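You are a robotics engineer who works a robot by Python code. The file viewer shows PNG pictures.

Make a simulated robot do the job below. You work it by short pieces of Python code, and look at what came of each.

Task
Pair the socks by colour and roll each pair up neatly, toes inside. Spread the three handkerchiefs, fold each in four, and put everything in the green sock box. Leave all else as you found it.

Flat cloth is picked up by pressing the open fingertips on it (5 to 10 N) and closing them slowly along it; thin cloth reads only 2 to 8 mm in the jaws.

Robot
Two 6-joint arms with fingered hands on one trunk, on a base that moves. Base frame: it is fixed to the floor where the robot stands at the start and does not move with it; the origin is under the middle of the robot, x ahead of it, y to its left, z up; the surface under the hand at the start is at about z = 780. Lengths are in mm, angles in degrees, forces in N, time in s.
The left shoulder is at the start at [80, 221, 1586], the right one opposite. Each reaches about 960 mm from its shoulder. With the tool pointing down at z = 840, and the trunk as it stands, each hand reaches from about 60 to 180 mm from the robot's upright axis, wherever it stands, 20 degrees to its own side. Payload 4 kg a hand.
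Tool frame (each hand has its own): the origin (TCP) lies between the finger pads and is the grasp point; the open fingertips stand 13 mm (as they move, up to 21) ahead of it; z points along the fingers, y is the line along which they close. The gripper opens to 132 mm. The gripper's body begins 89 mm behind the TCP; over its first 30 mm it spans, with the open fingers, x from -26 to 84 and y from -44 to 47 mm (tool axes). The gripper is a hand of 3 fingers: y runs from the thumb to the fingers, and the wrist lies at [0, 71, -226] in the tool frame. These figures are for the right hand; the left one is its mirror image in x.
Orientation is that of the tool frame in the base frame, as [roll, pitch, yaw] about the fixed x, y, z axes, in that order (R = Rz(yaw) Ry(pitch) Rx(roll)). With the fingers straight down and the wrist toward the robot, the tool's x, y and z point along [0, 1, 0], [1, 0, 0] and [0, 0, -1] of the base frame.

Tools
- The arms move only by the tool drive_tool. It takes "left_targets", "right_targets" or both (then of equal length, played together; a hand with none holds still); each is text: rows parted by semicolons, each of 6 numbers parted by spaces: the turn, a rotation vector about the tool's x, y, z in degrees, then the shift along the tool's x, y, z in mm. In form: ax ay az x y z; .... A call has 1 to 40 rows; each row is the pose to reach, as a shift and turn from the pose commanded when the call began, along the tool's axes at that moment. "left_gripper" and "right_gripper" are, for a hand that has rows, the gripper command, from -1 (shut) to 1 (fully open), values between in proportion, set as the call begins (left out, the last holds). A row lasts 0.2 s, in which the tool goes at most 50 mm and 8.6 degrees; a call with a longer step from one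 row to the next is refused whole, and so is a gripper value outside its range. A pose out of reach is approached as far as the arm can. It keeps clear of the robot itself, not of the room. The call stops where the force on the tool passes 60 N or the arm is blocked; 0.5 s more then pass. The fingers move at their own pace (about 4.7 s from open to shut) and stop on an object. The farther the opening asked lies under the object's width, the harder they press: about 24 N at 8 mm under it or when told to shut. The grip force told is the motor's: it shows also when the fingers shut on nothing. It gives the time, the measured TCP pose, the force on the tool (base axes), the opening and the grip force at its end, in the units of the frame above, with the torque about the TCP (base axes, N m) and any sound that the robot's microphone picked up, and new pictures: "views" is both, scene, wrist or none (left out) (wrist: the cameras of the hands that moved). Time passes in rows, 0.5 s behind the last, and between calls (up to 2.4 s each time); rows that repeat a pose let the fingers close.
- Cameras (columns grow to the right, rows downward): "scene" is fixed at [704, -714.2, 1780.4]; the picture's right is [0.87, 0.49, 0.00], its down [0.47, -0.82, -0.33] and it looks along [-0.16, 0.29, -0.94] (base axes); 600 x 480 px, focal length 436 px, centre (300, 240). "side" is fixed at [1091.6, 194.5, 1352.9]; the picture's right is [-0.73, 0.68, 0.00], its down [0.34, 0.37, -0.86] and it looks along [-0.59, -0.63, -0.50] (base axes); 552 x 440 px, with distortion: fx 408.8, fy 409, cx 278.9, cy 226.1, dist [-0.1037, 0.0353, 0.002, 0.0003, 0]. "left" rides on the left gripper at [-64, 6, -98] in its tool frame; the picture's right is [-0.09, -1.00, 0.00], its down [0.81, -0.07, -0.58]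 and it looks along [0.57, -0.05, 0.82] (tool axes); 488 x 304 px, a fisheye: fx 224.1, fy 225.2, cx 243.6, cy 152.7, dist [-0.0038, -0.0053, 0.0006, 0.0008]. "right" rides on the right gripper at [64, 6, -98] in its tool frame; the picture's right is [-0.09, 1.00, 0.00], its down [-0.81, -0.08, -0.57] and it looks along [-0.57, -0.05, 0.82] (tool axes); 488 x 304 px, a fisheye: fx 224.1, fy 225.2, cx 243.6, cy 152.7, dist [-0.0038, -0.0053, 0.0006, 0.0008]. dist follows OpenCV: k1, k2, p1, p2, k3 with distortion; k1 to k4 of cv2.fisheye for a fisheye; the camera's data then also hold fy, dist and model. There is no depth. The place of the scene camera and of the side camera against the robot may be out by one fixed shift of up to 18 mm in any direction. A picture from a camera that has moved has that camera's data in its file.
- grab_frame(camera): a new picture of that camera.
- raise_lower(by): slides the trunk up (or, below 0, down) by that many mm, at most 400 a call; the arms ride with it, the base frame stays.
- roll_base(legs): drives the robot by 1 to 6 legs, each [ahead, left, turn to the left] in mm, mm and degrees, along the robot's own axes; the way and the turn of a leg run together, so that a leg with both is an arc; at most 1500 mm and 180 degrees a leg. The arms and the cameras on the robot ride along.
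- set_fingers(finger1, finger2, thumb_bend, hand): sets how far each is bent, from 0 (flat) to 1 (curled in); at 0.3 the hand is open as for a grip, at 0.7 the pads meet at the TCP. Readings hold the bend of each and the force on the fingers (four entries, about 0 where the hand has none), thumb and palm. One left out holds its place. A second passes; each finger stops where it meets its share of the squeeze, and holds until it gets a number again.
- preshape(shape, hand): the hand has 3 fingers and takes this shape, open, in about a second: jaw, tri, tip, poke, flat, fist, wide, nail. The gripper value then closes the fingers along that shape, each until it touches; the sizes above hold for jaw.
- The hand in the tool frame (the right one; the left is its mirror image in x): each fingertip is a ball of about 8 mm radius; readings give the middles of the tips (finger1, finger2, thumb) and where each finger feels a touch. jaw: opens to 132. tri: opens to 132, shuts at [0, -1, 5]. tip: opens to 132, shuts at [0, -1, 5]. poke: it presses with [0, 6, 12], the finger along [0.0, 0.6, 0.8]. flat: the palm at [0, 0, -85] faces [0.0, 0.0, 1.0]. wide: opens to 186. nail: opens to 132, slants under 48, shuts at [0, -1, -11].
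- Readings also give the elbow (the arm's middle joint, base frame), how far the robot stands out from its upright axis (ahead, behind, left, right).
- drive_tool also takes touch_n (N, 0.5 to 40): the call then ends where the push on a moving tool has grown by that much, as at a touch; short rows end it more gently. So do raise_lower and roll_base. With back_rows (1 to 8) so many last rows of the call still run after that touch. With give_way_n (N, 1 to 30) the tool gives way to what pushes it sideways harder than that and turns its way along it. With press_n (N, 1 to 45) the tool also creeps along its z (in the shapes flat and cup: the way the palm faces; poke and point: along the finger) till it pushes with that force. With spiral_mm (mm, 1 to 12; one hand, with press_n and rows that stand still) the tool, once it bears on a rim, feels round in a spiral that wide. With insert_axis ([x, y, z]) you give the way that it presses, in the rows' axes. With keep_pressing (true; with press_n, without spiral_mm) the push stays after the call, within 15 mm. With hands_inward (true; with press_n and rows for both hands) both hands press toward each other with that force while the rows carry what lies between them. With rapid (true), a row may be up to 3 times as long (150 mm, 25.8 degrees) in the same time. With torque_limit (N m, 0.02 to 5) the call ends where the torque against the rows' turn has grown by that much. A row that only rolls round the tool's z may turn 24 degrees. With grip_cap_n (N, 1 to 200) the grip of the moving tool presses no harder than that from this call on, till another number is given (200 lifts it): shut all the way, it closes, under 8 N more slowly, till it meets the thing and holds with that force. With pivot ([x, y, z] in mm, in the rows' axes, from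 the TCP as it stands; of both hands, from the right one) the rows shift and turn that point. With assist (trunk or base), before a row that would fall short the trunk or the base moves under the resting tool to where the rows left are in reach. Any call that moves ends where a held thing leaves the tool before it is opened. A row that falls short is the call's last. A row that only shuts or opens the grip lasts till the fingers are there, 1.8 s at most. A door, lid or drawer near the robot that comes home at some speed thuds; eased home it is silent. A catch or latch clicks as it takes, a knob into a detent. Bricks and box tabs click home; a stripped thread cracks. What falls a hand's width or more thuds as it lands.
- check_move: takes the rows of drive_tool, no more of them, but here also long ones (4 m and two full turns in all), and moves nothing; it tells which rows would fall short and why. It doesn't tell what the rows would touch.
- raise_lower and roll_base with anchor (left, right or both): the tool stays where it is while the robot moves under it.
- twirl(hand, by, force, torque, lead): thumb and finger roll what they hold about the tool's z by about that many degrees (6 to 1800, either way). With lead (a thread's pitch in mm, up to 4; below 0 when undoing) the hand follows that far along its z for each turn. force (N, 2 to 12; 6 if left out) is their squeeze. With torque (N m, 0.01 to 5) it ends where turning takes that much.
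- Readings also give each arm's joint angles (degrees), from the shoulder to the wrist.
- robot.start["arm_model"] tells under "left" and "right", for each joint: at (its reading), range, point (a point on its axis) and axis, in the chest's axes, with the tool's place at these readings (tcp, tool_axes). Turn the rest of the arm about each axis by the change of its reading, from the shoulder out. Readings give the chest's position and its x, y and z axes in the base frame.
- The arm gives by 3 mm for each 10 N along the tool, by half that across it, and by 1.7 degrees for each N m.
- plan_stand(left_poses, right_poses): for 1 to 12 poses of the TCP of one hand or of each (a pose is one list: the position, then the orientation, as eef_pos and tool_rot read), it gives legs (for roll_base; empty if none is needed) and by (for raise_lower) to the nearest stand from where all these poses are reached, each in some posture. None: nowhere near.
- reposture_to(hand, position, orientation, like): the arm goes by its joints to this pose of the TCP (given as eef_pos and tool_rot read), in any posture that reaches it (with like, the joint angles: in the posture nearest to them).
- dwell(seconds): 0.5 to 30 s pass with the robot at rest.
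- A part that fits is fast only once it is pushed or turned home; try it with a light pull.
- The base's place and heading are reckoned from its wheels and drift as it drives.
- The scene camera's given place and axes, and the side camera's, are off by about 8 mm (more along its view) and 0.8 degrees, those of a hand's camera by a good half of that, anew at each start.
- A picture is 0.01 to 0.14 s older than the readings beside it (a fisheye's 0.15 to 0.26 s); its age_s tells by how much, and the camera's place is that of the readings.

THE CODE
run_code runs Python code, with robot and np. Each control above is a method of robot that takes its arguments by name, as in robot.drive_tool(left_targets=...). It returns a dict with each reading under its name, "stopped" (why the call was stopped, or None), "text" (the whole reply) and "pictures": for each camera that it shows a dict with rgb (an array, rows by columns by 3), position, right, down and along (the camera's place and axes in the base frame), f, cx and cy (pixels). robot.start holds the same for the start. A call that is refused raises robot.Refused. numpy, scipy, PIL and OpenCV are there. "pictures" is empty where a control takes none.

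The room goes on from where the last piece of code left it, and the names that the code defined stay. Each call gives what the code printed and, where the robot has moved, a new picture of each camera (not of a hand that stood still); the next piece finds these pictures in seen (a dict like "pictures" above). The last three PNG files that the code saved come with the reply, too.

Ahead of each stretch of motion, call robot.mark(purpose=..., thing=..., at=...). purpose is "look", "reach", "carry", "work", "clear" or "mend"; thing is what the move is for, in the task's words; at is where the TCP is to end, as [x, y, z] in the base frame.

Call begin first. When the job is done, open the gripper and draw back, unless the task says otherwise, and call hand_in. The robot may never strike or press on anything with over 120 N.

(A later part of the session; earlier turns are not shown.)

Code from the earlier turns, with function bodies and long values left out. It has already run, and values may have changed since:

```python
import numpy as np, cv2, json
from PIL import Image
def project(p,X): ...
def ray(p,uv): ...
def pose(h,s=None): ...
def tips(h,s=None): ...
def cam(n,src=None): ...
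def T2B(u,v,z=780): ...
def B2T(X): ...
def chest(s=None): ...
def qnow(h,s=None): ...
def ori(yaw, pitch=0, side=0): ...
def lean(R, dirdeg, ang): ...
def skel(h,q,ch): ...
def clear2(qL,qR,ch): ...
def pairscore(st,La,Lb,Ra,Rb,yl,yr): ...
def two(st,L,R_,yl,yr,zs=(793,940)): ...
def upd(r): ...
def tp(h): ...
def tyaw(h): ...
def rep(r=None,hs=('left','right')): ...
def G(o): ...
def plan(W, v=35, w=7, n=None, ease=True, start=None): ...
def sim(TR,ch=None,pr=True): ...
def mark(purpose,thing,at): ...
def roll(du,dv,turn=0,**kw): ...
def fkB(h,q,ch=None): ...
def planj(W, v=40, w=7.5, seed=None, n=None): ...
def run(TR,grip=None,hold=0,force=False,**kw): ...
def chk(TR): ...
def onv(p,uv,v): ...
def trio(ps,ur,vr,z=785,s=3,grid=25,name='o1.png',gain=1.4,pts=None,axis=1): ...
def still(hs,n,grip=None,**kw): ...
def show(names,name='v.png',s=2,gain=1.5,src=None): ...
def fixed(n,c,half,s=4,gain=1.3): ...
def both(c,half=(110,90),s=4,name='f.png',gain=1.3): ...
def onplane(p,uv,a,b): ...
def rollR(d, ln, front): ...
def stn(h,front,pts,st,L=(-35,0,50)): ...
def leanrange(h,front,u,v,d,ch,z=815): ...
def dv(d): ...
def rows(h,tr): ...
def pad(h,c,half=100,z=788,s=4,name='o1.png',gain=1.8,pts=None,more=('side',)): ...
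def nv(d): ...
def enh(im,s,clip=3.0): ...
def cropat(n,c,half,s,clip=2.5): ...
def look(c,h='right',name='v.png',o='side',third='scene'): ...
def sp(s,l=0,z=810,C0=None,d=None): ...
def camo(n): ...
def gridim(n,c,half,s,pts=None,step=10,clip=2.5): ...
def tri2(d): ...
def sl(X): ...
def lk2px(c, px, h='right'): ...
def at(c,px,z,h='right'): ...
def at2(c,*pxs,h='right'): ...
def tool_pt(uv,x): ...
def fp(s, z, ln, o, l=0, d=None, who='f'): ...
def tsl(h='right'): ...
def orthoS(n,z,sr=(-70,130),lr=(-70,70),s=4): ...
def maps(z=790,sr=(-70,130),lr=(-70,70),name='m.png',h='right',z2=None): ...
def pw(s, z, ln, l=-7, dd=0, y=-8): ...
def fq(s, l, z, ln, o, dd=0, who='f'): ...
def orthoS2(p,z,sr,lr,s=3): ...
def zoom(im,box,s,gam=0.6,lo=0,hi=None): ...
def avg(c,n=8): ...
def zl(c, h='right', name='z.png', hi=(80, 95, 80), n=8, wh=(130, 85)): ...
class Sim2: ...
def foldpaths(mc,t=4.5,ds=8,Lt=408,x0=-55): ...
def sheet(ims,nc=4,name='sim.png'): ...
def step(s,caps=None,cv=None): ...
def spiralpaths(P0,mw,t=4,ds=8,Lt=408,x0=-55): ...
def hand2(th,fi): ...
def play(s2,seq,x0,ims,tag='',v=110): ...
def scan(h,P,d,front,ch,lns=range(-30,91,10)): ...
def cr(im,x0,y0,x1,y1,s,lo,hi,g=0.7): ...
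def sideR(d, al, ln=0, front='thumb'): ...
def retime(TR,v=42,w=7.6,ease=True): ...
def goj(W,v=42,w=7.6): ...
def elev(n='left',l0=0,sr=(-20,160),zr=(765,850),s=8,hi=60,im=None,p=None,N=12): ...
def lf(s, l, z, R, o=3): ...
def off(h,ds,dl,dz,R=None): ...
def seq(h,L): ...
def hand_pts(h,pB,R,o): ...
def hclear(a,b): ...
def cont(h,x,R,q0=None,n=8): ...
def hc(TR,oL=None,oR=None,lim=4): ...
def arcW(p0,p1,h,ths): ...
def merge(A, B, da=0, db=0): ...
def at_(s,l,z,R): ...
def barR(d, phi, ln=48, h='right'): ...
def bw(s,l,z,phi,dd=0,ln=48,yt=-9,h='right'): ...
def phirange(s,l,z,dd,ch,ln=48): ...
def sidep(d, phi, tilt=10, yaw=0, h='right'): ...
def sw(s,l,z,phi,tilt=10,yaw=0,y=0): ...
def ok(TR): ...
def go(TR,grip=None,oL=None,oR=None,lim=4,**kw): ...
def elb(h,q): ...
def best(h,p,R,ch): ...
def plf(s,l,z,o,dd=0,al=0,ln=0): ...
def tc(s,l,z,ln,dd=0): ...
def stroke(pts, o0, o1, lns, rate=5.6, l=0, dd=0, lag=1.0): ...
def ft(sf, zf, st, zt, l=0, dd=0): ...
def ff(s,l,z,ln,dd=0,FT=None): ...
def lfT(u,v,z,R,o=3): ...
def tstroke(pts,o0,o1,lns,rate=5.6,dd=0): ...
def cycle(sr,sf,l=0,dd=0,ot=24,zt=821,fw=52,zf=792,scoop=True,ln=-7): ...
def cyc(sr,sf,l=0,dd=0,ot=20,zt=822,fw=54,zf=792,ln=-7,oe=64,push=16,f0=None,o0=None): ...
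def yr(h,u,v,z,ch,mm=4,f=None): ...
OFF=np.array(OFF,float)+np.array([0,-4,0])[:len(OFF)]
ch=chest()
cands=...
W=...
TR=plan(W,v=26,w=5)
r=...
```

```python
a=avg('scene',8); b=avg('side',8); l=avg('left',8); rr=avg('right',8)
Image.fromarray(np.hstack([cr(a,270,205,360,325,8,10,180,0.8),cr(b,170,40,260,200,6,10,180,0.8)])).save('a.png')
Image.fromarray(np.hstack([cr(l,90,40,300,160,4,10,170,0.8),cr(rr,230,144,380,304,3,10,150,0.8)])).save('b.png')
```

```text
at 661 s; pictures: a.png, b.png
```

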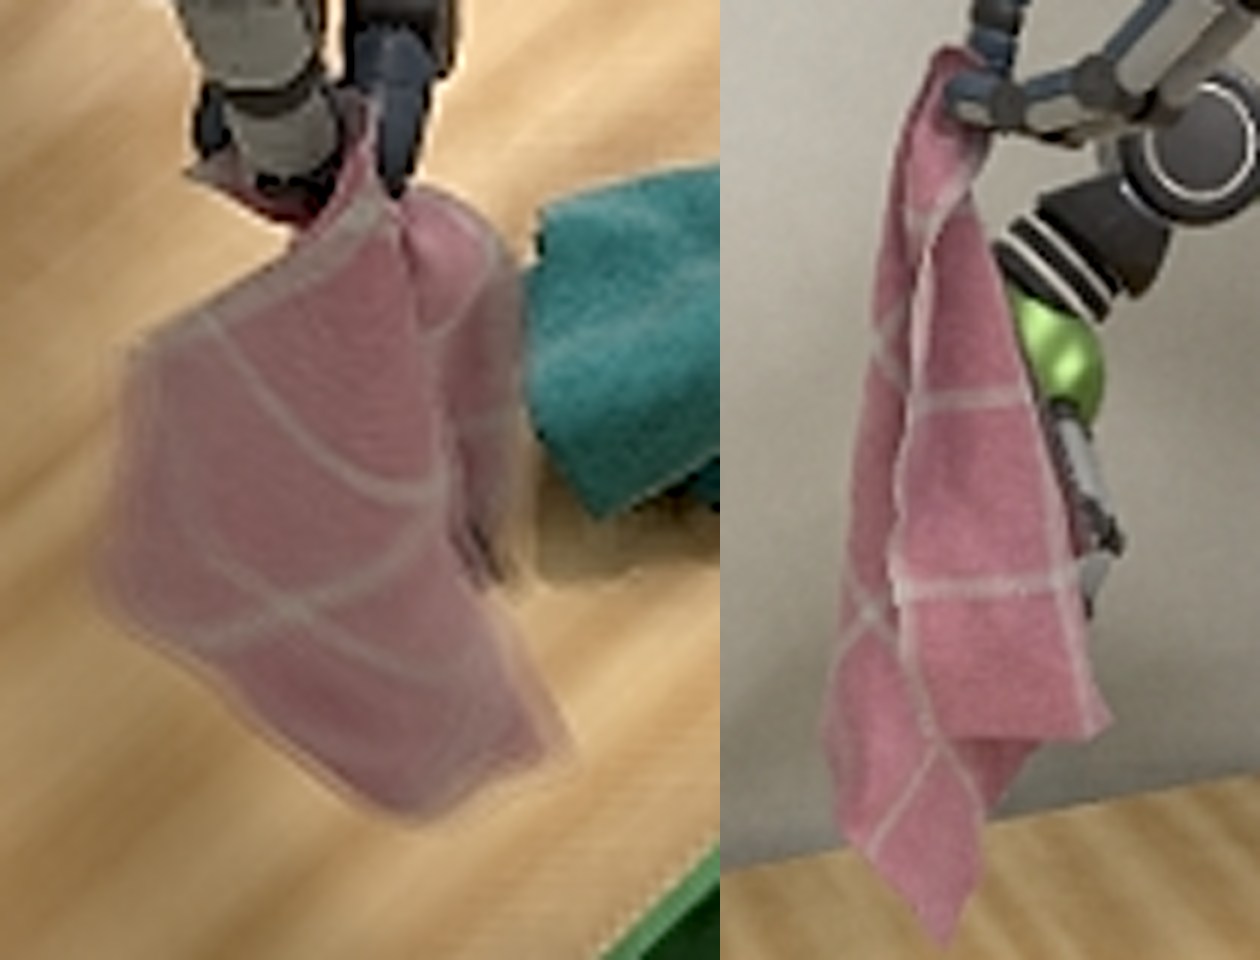

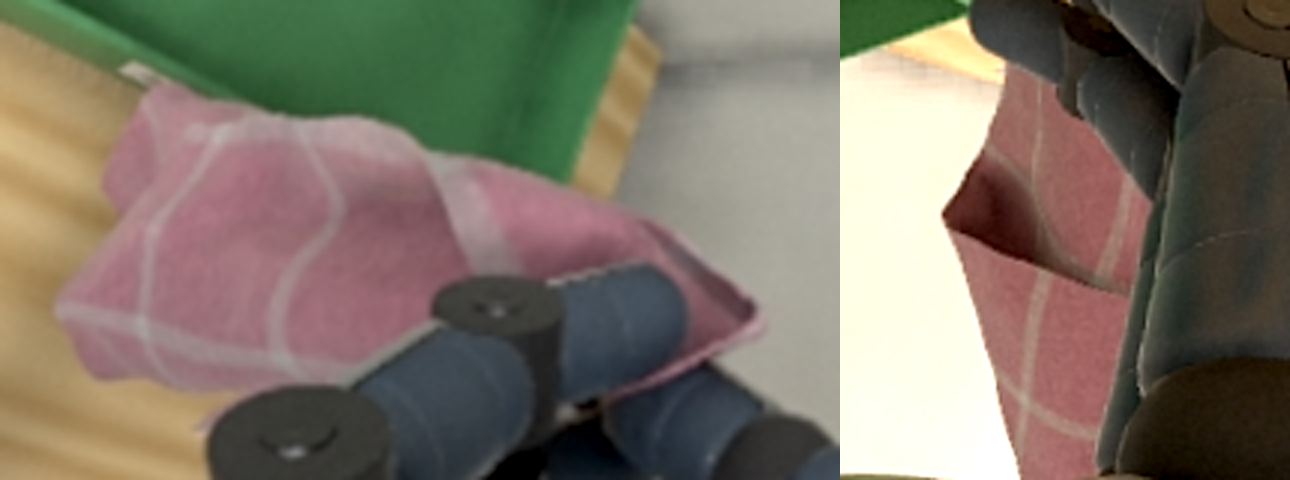

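```python
a=avg('scene',6); b=avg('side',6); l=avg('left',6); rr=avg('right',6)
Image.fromarray(np.hstack([cr(a,270,205,360,325,8,10,180,0.8),cr(b,170,40,260,200,6,10,180,0.8)])).save('a.png')
Image.fromarray(np.hstack([cr(l,90,40,300,200,4,10,170,0.8),cr(rr,230,144,400,304,4,5,150,0.7)])).save('b.png')
print(tri2({'scene':(270+185/8,205+175/8),'side':(170+(1112-720)/6,40+720/6)}))
print(tri2({'scene':(270+185/8,205+175/8),'side':(170+(1112-720)/6,40+720/6),'left':(90+197/4,40+432/4)}))
print(tri2({'side':(170+(1112-720)/6,40+720/6),'left':(90+197/4,40+432/4)}))
```

```text
(array([ 700.8, -306.1, 1021.8]), array([21.2, 21.2]))
(array([ 702.6, -330.3, 1033.3]), array([31.7, 27.9, 32.9]))
(array([ 697.5, -386.4,  984.9]), array([4.1, 4.1]))
at 661 s; pictures: a.png, b.png
```

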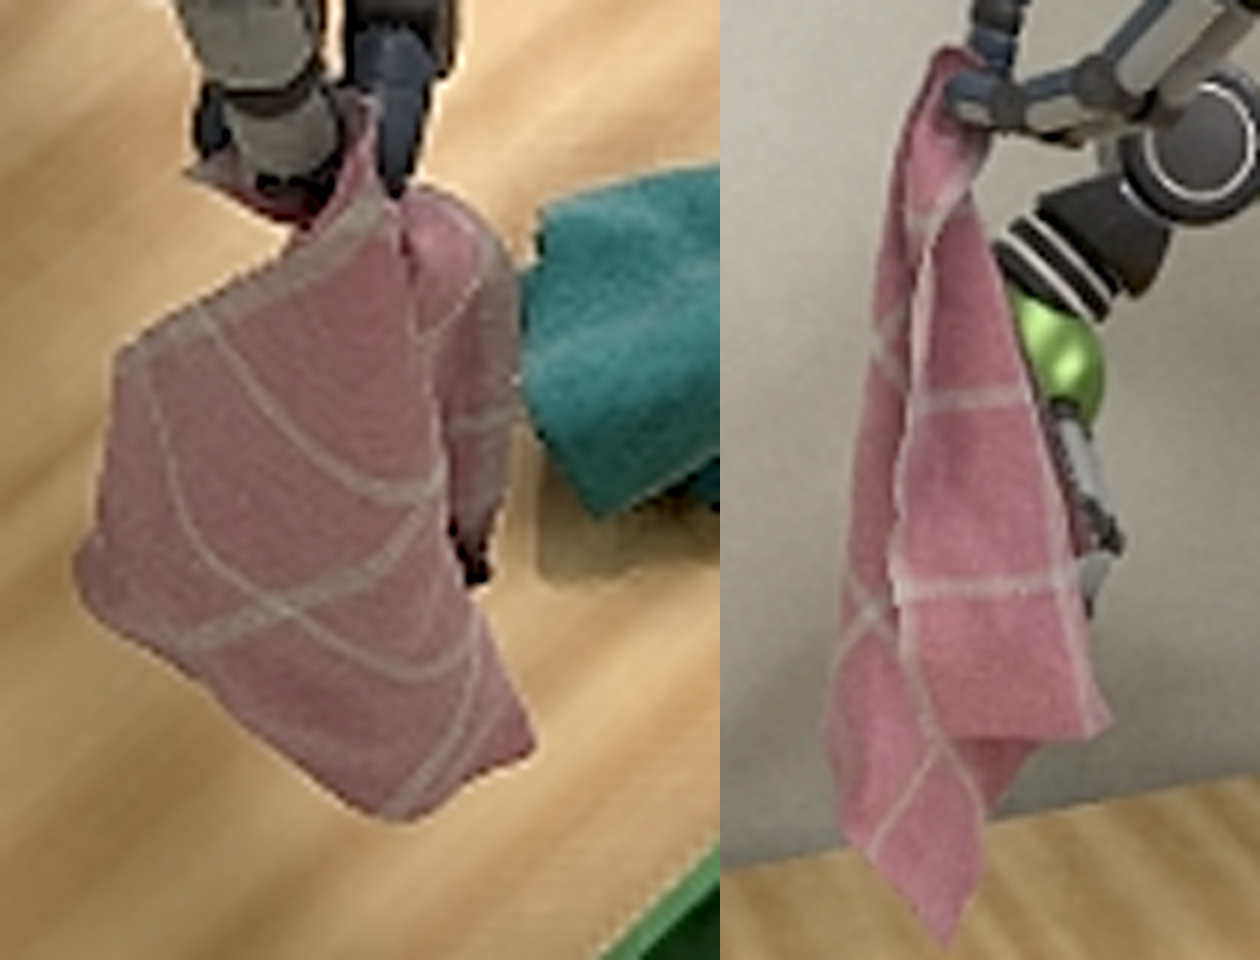

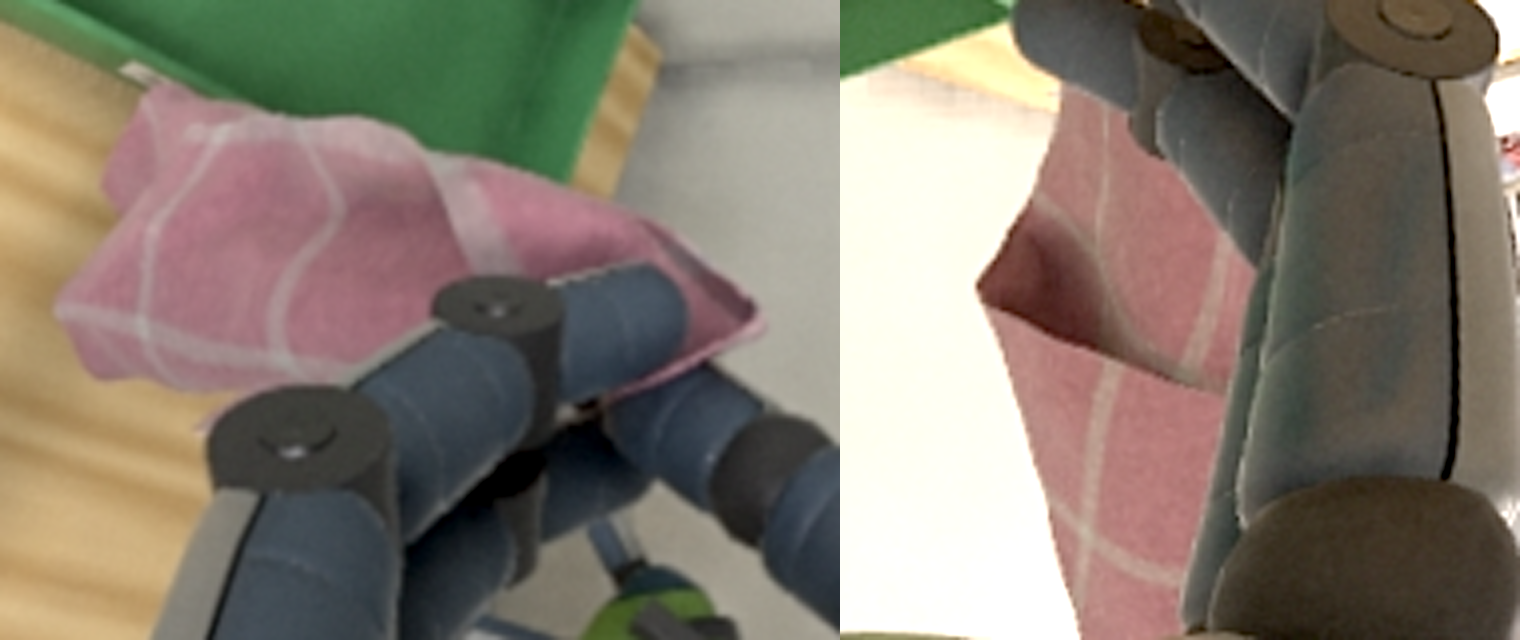

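```python
print('fold',tri2({'scene':(270+78/8,205+570/8),'right':(230+(978-840)/4,144+288/4)}))
print('bottom tip',tri2({'scene':(270+535/8,205+745/8),'side':(170+(945-720)/6,40+945/6)}))
# where candidate points fall in the right picture
for P in [(697.5,-386.4,985),(700,-340,1000),(700,-306,1021)]:
    print(P,{n:project(camo(n),T2B(*P)).round(1) for n in('right','scene','side','left')})
pr=cam('right'); print(B2T(pr['position']))
for px in [(264.5,216),(298,234),(326,243)]:
    d=ray(pr,np.array(px,float)); d=d[1] if isinstance(d,tuple) else d
    o=pr['position']
    for vv in(-400,-385,-370):
        dT=B2T(d); oT=B2T(o); t=(vv-oT[1])/dT[1]; print(px,(oT+t*dT).round(),end=' ')
    print()
```

```text
fold (array([ 753.2, -395.6, 1019.4]), array([28.1, 28.1]))
bottom tip (array([ 803.4, -313. ,  937. ]), array([13.6, 13.6]))
(697.5, -386.4, 985) {'right': array([335.1, 179.3]), 'scene': array([265.3, 271.4]), 'side': array([233.6, 159.9]), 'left': array([137.7, 150.1])}
(700, -340, 1000) {'right': array([346.5, 195.8]), 'scene': array([284.9, 253.2]), 'side': array([239.4, 160.5]), 'left': array([114. , 142.5])}
(700, -306, 1021) {'right': array([354.9, 212.1]), 'scene': array([298.7, 237.2]), 'side': array([244.7, 156.6]), 'left': array([ 94.9, 138.5])}
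[ 630.00876898 -614.68628666 1027.5       ]
(264.5, 216) [ 783. -400. 1011.] (264.5, 216) [ 794. -385. 1010.] (264.5, 216) [ 805. -370. 1009.] 
(298, 234) [ 742. -400. 1036.] (298, 234) [ 750. -385. 1036.] (298, 234) [ 758. -370. 1037.] 
(326, 243) [ 712. -400. 1048.] (326, 243) [ 718. -385. 1050.] (326, 243) [ 723. -370. 1051.]
at 661 s; pictures: none, as the robot has not moved
```

```python
def ov(n,im,pts,x0,y0,x1,y1,s,lo=10,hi=200):
    c=cr(im,x0,y0,x1,y1,s,lo,hi,0.8).copy()
    for P in pts:
        uv=project(camo(n),T2B(*P)); cv2.circle(c,(int((uv[0]-x0+.5)*s),int((uv[1]-y0+.5)*s)),4,(255,255,0),1)
    return c
T=[tuple(t) for h in('left','right') for t in tips(h)]
print(np.round(T))
Image.fromarray(np.hstack([ov('scene',a,T,160,190,360,380,4),ov('side',b,T,150,10,300,200,4)])).save('a.png')
pR=dict(cam('right'),rgb=rr.astype('u1')); ps=[dict(camo('scene'),rgb=a.astype('u1')),pR,dict(cam('left'),rgb=l.astype('u1'))]
trio(ps,(820,1130),(-680,-180),z=860,s=1.1,grid=50,name='o1.png',gain=1.4)
```

```text
[[ 628. -528. 1231.]
 [ 607. -534. 1224.]
 [ 616. -533. 1235.]
 [ 498. -692.  972.]
 [ 514. -681.  987.]
 [ 536. -727.  979.]]
at 661 s; pictures: a.png, o1.png
```

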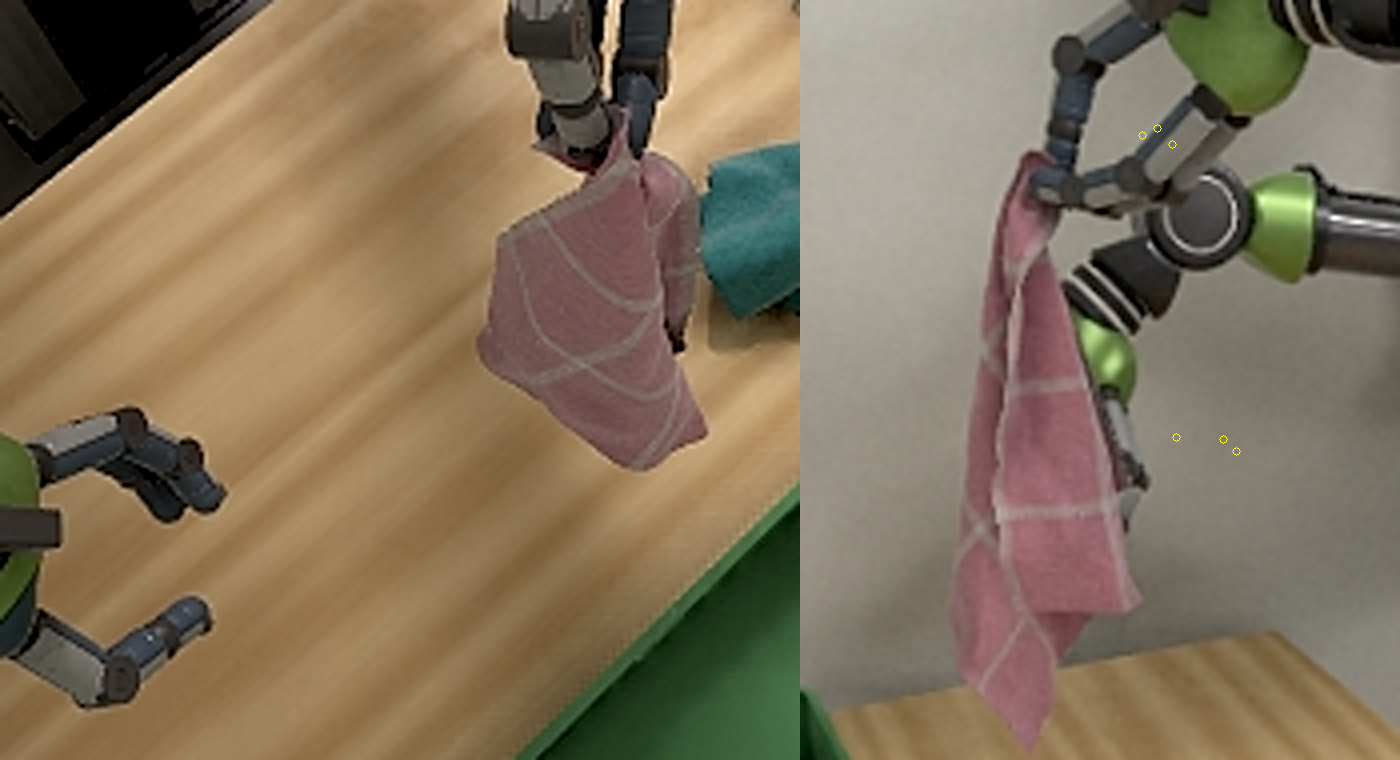

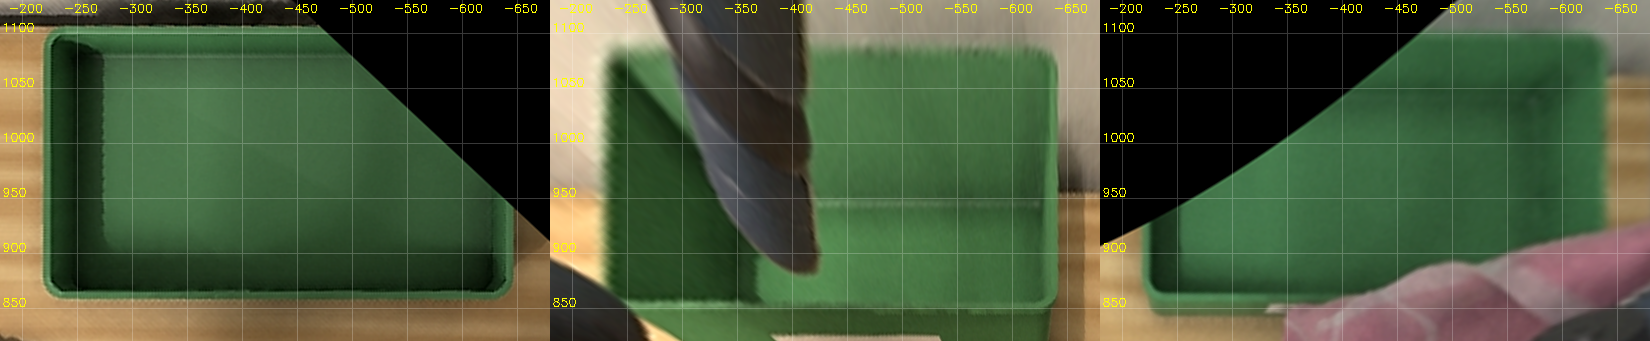

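```python
T=[tuple(B2T(t)) for h in('left','right') for t in tips(h)]
def line(n,px,ts):
    p=camo(n); d=ray(p,np.array(px,float)); d=d[1] if isinstance(d,tuple) else d
    return [tuple(B2T(p['position']+t*d/np.linalg.norm(d))) for t in ts]
L1=line('right',(264.5,216),range(200,360,15)); L2=line('right',(326,243),range(180,330,15)); L3=line('side',(235,160),range(900,1100,20))
print(np.round(L1)); print(np.round(L3))
Image.fromarray(np.hstack([ov('scene',a,T+L1+L3,230,190,380,340,5),ov('side',b,T+L1+L2,160,30,280,217,4)[:748].tolist()+[[[0,0,0]]*480]*2]).astype('u1')).save('a.png')
Image.fromarray(ov('right',rr,L3,200,100,488,304,3,5,150)).save('b.png')
```

```text
[[ 746. -452. 1015.]
 [ 755. -440. 1014.]
 [ 763. -428. 1013.]
 [ 772. -416. 1013.]
 [ 781. -404. 1012.]
 [ 790. -391. 1011.]
 [ 798. -379. 1010.]
 [ 807. -367. 1009.]
 [ 816. -355. 1008.]
 [ 824. -343. 1007.]
 [ 833. -330. 1006.]]
[[ 723. -305. 1017.]
 [ 717. -323. 1010.]
 [ 711. -340. 1003.]
 [ 704. -358.  996.]
 [ 698. -375.  989.]
 [ 692. -393.  981.]
 [ 685. -410.  974.]
 [ 679. -428.  967.]
 [ 673. -446.  960.]
 [ 666. -463.  953.]]
at 661 s; pictures: a.png, b.png
```

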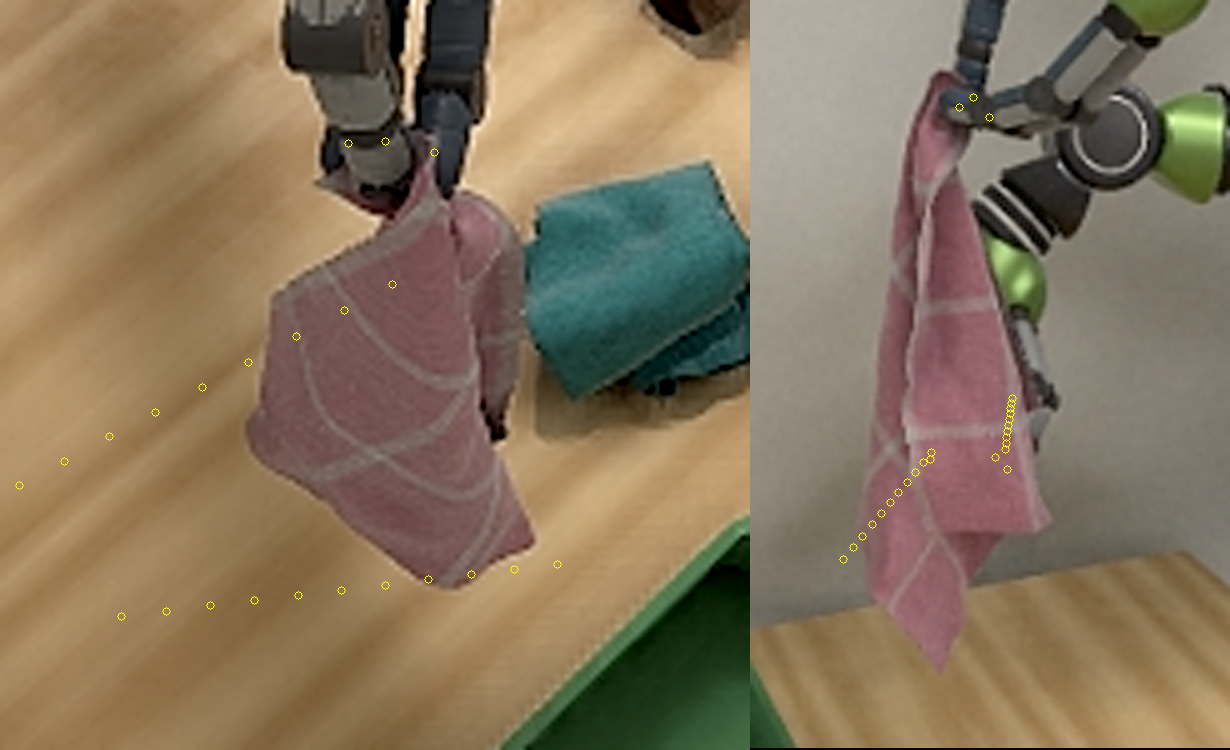

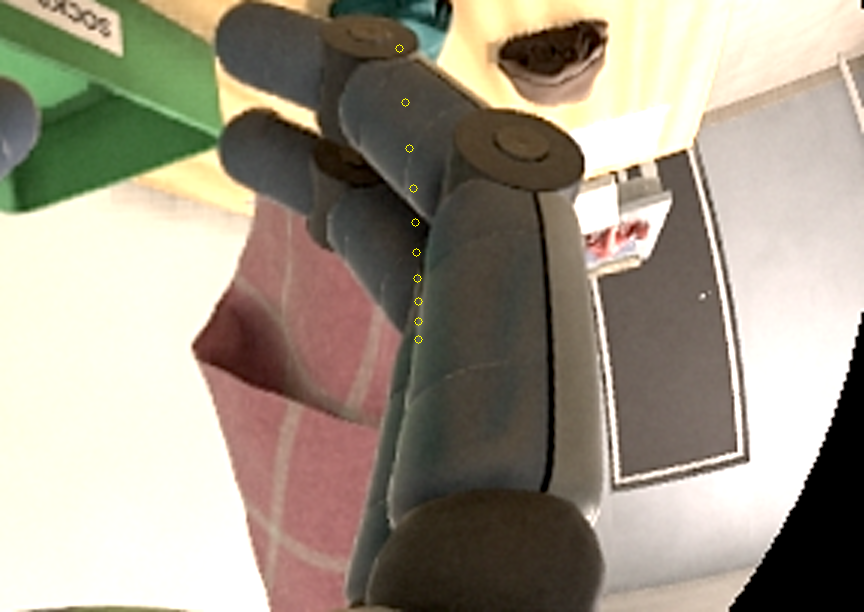

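```python
OFF=OFF+np.array([-7,1,0])[:len(OFF)]; print(OFF)
ch=chest()
for yw in(90,110,130):
  for ln in(30,45,60):
    o=[]
    for P in[(630,-400,1075),(710,-380,1065),(760,-380,1065)]:
        R=lean(ori(yw),yw-90,ln); m,q=best('right',T2B(*P),R,ch)
        o.append((round(m),round(clear2(qnow('left'),q,ch)),round(hclear(hand_pts('left',*pose('left'),0),hand_pts('right',T2B(*P),R,40)))))
    print(yw,ln,o)
```

```text
[-2. -7.  0.]
90 30 [(0, 164, 68), (5, 96, 9), (9, 56, -19)]
90 45 [(8, 189, 116), (14, 149, 64), (19, 111, 27)]
90 60 [(13, 204, 138), (17, 169, 106), (15, 145, 76)]
110 30 [(8, 192, 108), (17, 128, 45), (25, 90, 20)]
110 45 [(8, 204, 143), (18, 156, 99), (13, 128, 66)]
110 60 [(12, 205, 153), (21, 173, 117), (18, 155, 96)]
130 30 [(5, 192, 139), (12, 134, 72), (24, 106, 49)]
130 45 [(5, 204, 159), (15, 160, 106), (13, 141, 81)]
130 60 [(9, 205, 160), (19, 175, 127), (17, 163, 106)]
at 661 s; pictures: none, as the robot has not moved
```

```python
RG=lean(ori(110),20,52)
TR=goj({'right':[((635,-412,1078),RG)]})
mark('reach','pink handkerchief',(710,-380,1060))
r=go(TR,grip={'right':50},oL=0,oR=50); rep(r,['right'])
a=avg('scene',4); b=avg('side',4); l=avg('left',4); rr=avg('right',6)
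Image.fromarray(cr(rr,60,0,420,304,3.4,5,150,0.7)).save('b.png')
```

```text
right path box [ 635. -527.  981.] [ 699. -412. 1078.]
hand gap [232, 208, 187, 182, 180, 170, 155, 148] lowest 963
sim right 8 rows, err 0.2 margins [ 68.  38.  16. 108.  39.  33.] end [-39. -28. 131. -56. -76. -50.]
arm clearance 205
  > right joints allow a turn about the tool's z of: [260.0, -80.0]
right T [ 633.1 -412.3 1079. ] yaw 110 z [ 0.74  0.27 -0.61] F [ 0.   1.6 -1.2] open 50.2 grip 0.0 tips [[12.0, 33.2, 4.3], [-11.8, 32.9, 5.3], [0.1, -33.4, 4.1]] ff [0.1, 0.0, 0.0, 0.1, 0.0, 0.0] q [-40. -28. 131. -57. -76. -49.]
t 663.0 chest [ 212. -312. 1527.] [112.0, -360.5, -17.5]
at 663 s; pictures: scene, right, side, b.png
```

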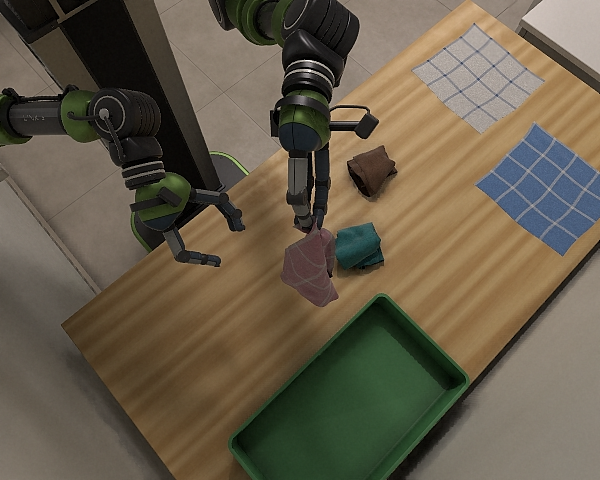

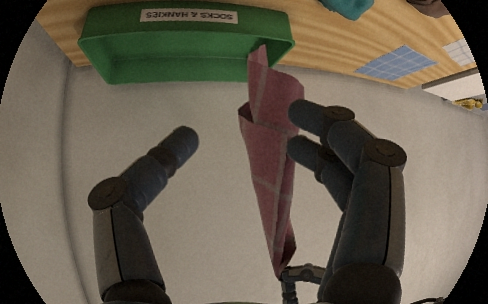

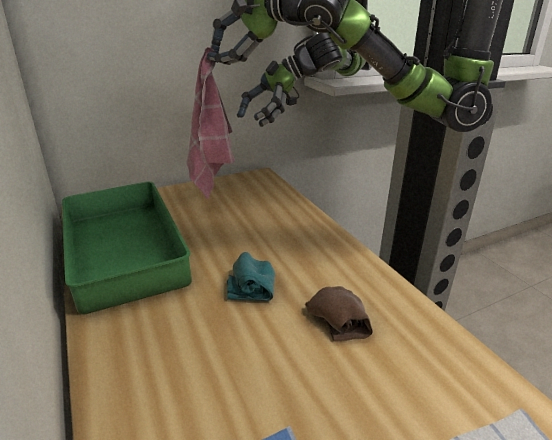

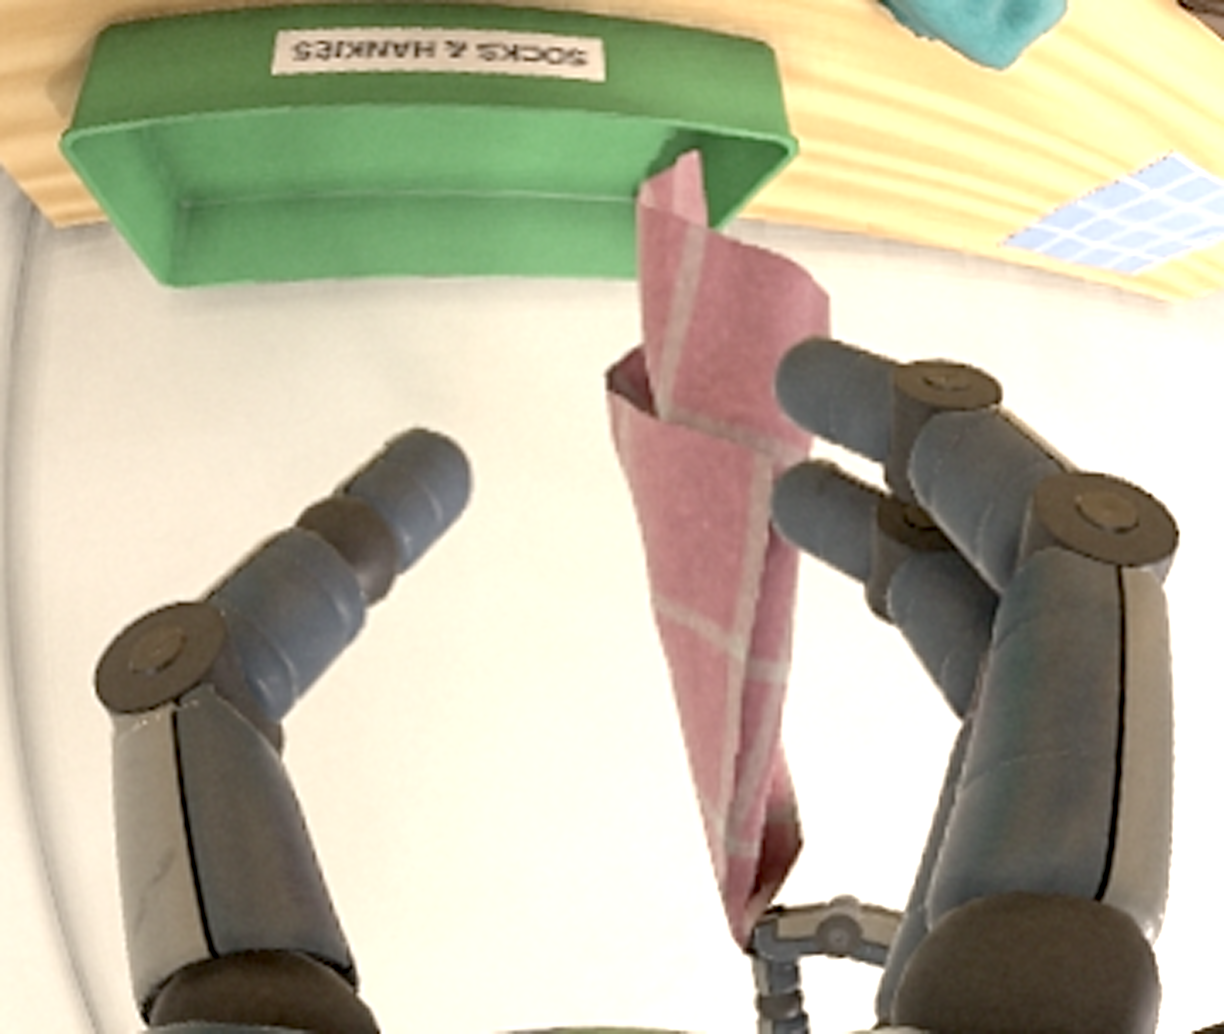

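```python
a=avg('scene',3); b=avg('side',3); l=avg('left',3); rr=avg('right',3)
L=line('right',(288.8,133.8),range(120,260,10)); print(np.round(L))
Image.fromarray(np.hstack([ov('scene',a,L,240,200,360,320,7),ov('side',b,L,180,80,280,200,7)])).save('a.png')
Image.fromarray(np.hstack([ov('left',l,L,80,40,280,220,4),cr(rr,220,30,340,210,4,5,130)])).save('b.png')
```

```text
[[ 626. -391. 1074.]
 [ 635. -386. 1073.]
 [ 644. -381. 1072.]
 [ 652. -376. 1071.]
 [ 661. -372. 1070.]
 [ 670. -367. 1069.]
 [ 678. -362. 1068.]
 [ 687. -357. 1066.]
 [ 696. -352. 1065.]
 [ 705. -348. 1064.]
 [ 713. -343. 1063.]
 [ 722. -338. 1062.]
 [ 731. -333. 1061.]
 [ 739. -328. 1060.]]
at 663 s; pictures: a.png, b.png
```

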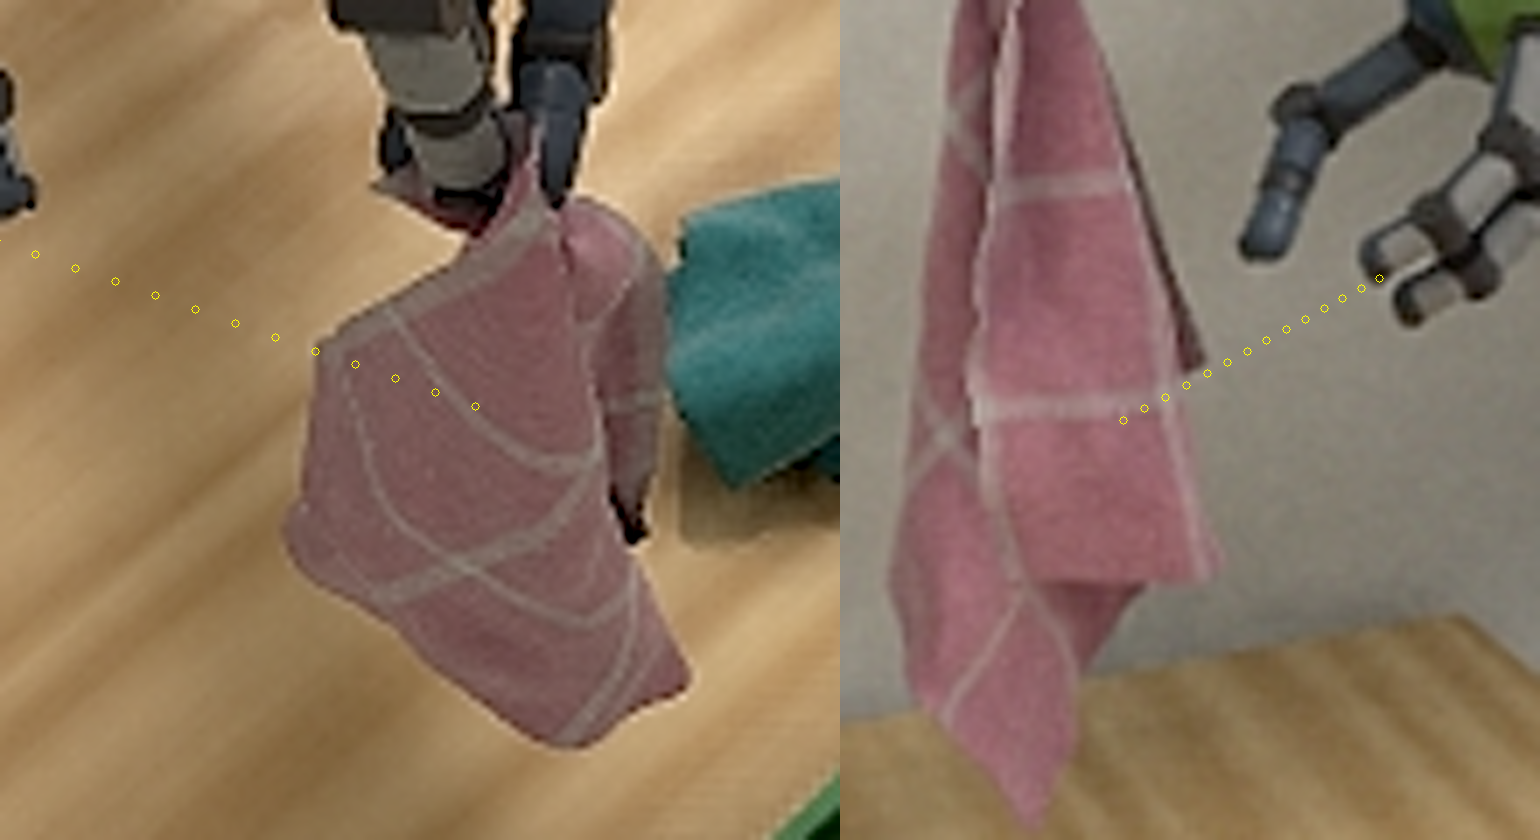

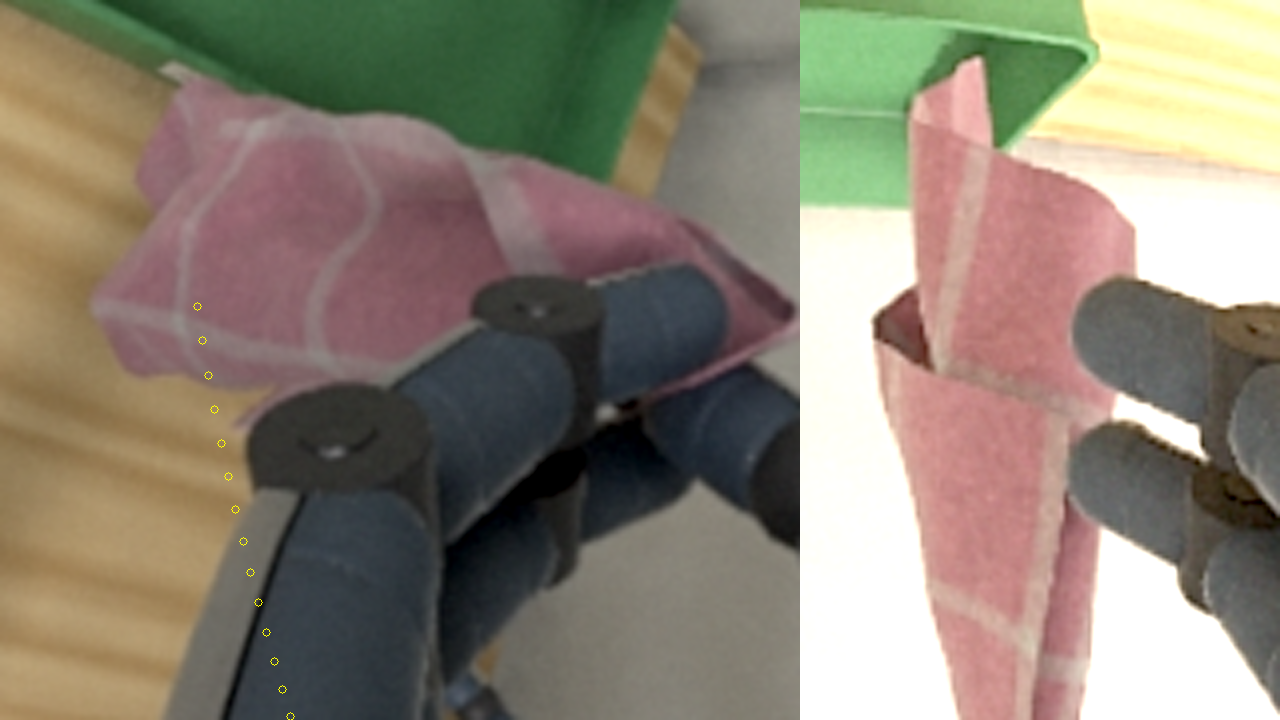

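```python
print(tri2({'scene':(240+287/7,200+540/7),'right':(220+(880-800)/4,30+345/4)}))
print('white edge cell1',tri2({'scene':(240+392/7,200+312/7),'right':(220+(1032-800)/4,30+640/4)}))
for yw in(55,65,75,85):
  for ln in(45,60,75):
    o=[]
    R=lean(ori(yw),yw-90,ln)
    for back in(45,0):
        P=T2B(720,-352,1075)-R[:,2]*back; m,q=best('right',P,R,ch)
        o.append((round(m),round(clear2(qnow('left'),q,ch)),round(hclear(hand_pts('left',*pose('left'),0),hand_pts('right',P,R,20))),np.round(q).tolist()))
    print(yw,ln,o)
```

```text
(array([ 731.1, -382.8, 1042.2]), array([2.7, 2.7]))
white edge cell1 (array([ 727.9, -345.8, 1120. ]), array([5.8, 5.8]))
55 45 [(-22, 61, -35, [-48.0, 15.0, 96.0, -65.0, -137.0, -30.0]), (-16, 90, 3, [-44.0, 15.0, 91.0, -60.0, -131.0, -26.0])]
55 60 [(-19, 92, 22, [-54.0, 13.0, 90.0, -71.0, -134.0, -17.0]), (-13, 127, 42, [-49.0, 13.0, 86.0, -68.0, -128.0, -14.0])]
55 75 [(-17, 127, 92, [-57.0, 13.0, 79.0, -77.0, -132.0, -2.0]), (-11, 155, 89, [-51.0, 13.0, 77.0, -76.0, -126.0, -1.0])]
65 45 [(-15, 68, -27, [-49.0, 10.0, 103.0, -66.0, -130.0, -37.0]), (-9, 91, 4, [-45.0, 11.0, 97.0, -62.0, -124.0, -33.0])]
65 60 [(-11, 84, 31, [-55.0, 7.0, 98.0, -73.0, -126.0, -23.0]), (-5, 124, 46, [-49.0, 8.0, 93.0, -70.0, -120.0, -20.0])]
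65 75 [(-9, 123, 95, [-58.0, 6.0, 89.0, -79.0, -124.0, -7.0]), (-3, 155, 94, [-52.0, 7.0, 85.0, -78.0, -118.0, -6.0])]
75 45 [(-7, 83, -6, [-49.0, 5.0, 110.0, -65.0, -122.0, -44.0]), (-1, 102, 13, [-45.0, 6.0, 103.0, -62.0, -116.0, -40.0])]
75 60 [(-2, 99, 51, [-55.0, 0.0, 106.0, -73.0, -117.0, -27.0]), (4, 131, 59, [-49.0, 2.0, 100.0, -70.0, -111.0, -25.0])]
75 75 [(0, 131, 98, [-59.0, -2.0, 97.0, -80.0, -115.0, -10.0]), (7, 159, 99, [-52.0, 1.0, 92.0, -79.0, -108.0, -9.0])]
85 45 [(2, 112, 21, [-48.0, 0.0, 116.0, -63.0, -113.0, -49.0]), (7, 118, 28, [-44.0, 2.0, 108.0, -61.0, -108.0, -46.0])]
85 60 [(8, 130, 78, [-53.0, -6.0, 112.0, -71.0, -107.0, -31.0]), (14, 148, 78, [-48.0, -3.0, 106.0, -69.0, -101.0, -29.0])]
85 75 [(11, 159, 102, [-58.0, -9.0, 104.0, -80.0, -104.0, -13.0]), (13, 159, 102, [-51.0, -5.0, 99.0, -79.0, -97.0, -12.0])]
at 663 s; pictures: none, as the robot has not moved
```

```python
RG=lean(ori(81),-9,70); M=np.array([722,-360,1076.]); zT=B2T(RG[:,2])
TR=plan({'right':[(tuple(M-zT*50),RG)]},v=22,w=6)
r=go(TR,grip={'right':36},oL=0,oR=40); rep(r,['right'])
a=avg('scene',3); b=avg('side',3); l=avg('left',3); rr=avg('right',4)
yT=B2T(RG[:,1]); xT=B2T(RG[:,0])
G3=[tuple(M+yT*26+xT*12),tuple(M+yT*26-xT*12),tuple(M-yT*26),tuple(M),(707,-346,1065)]
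Image.fromarray(np.hstack([ov('scene',a,G3,230,200,350,320,6),ov('side',b,G3,180,60,300,180,6)])).save('a.png')
Image.fromarray(np.hstack([ov('right',rr,G3,140,30,360,270,3,5,130),ov('left',l,G3,80,40,280,220,4)])).save('b.png')
```

```text
hand gap [144, 135, 125, 115, 107, 99, 94, 91] lowest 1046
sim right 8 rows, err 0.0 margins [ 50.  39.  17.  87.   6. 125.] end [ -57.   -6.  106.  -77. -109.  -18.]
arm clearance 139
  > right joints allow a turn about the tool's z of: [180.0, -150.0]
right T [ 675.6 -352.5 1093.1] yaw 81 z [ 0.93 -0.15 -0.34] F [-0.7  1.6 -0.3] open 35.3 grip 0.2 tips [[12.2, 26.2, 5.0], [-12.0, 25.6, 5.7], [0.5, -26.7, 4.1]] ff [0.1, 0.1, 0.0, 0.1, 0.0, 0.0] q [ -57.   -6.  106.  -77. -110.  -18.]
t 665.2 chest [ 213. -311. 1527.] [112.0, -360.5, -17.5]
at 665 s; pictures: scene, right, side, a.png, b.png
```

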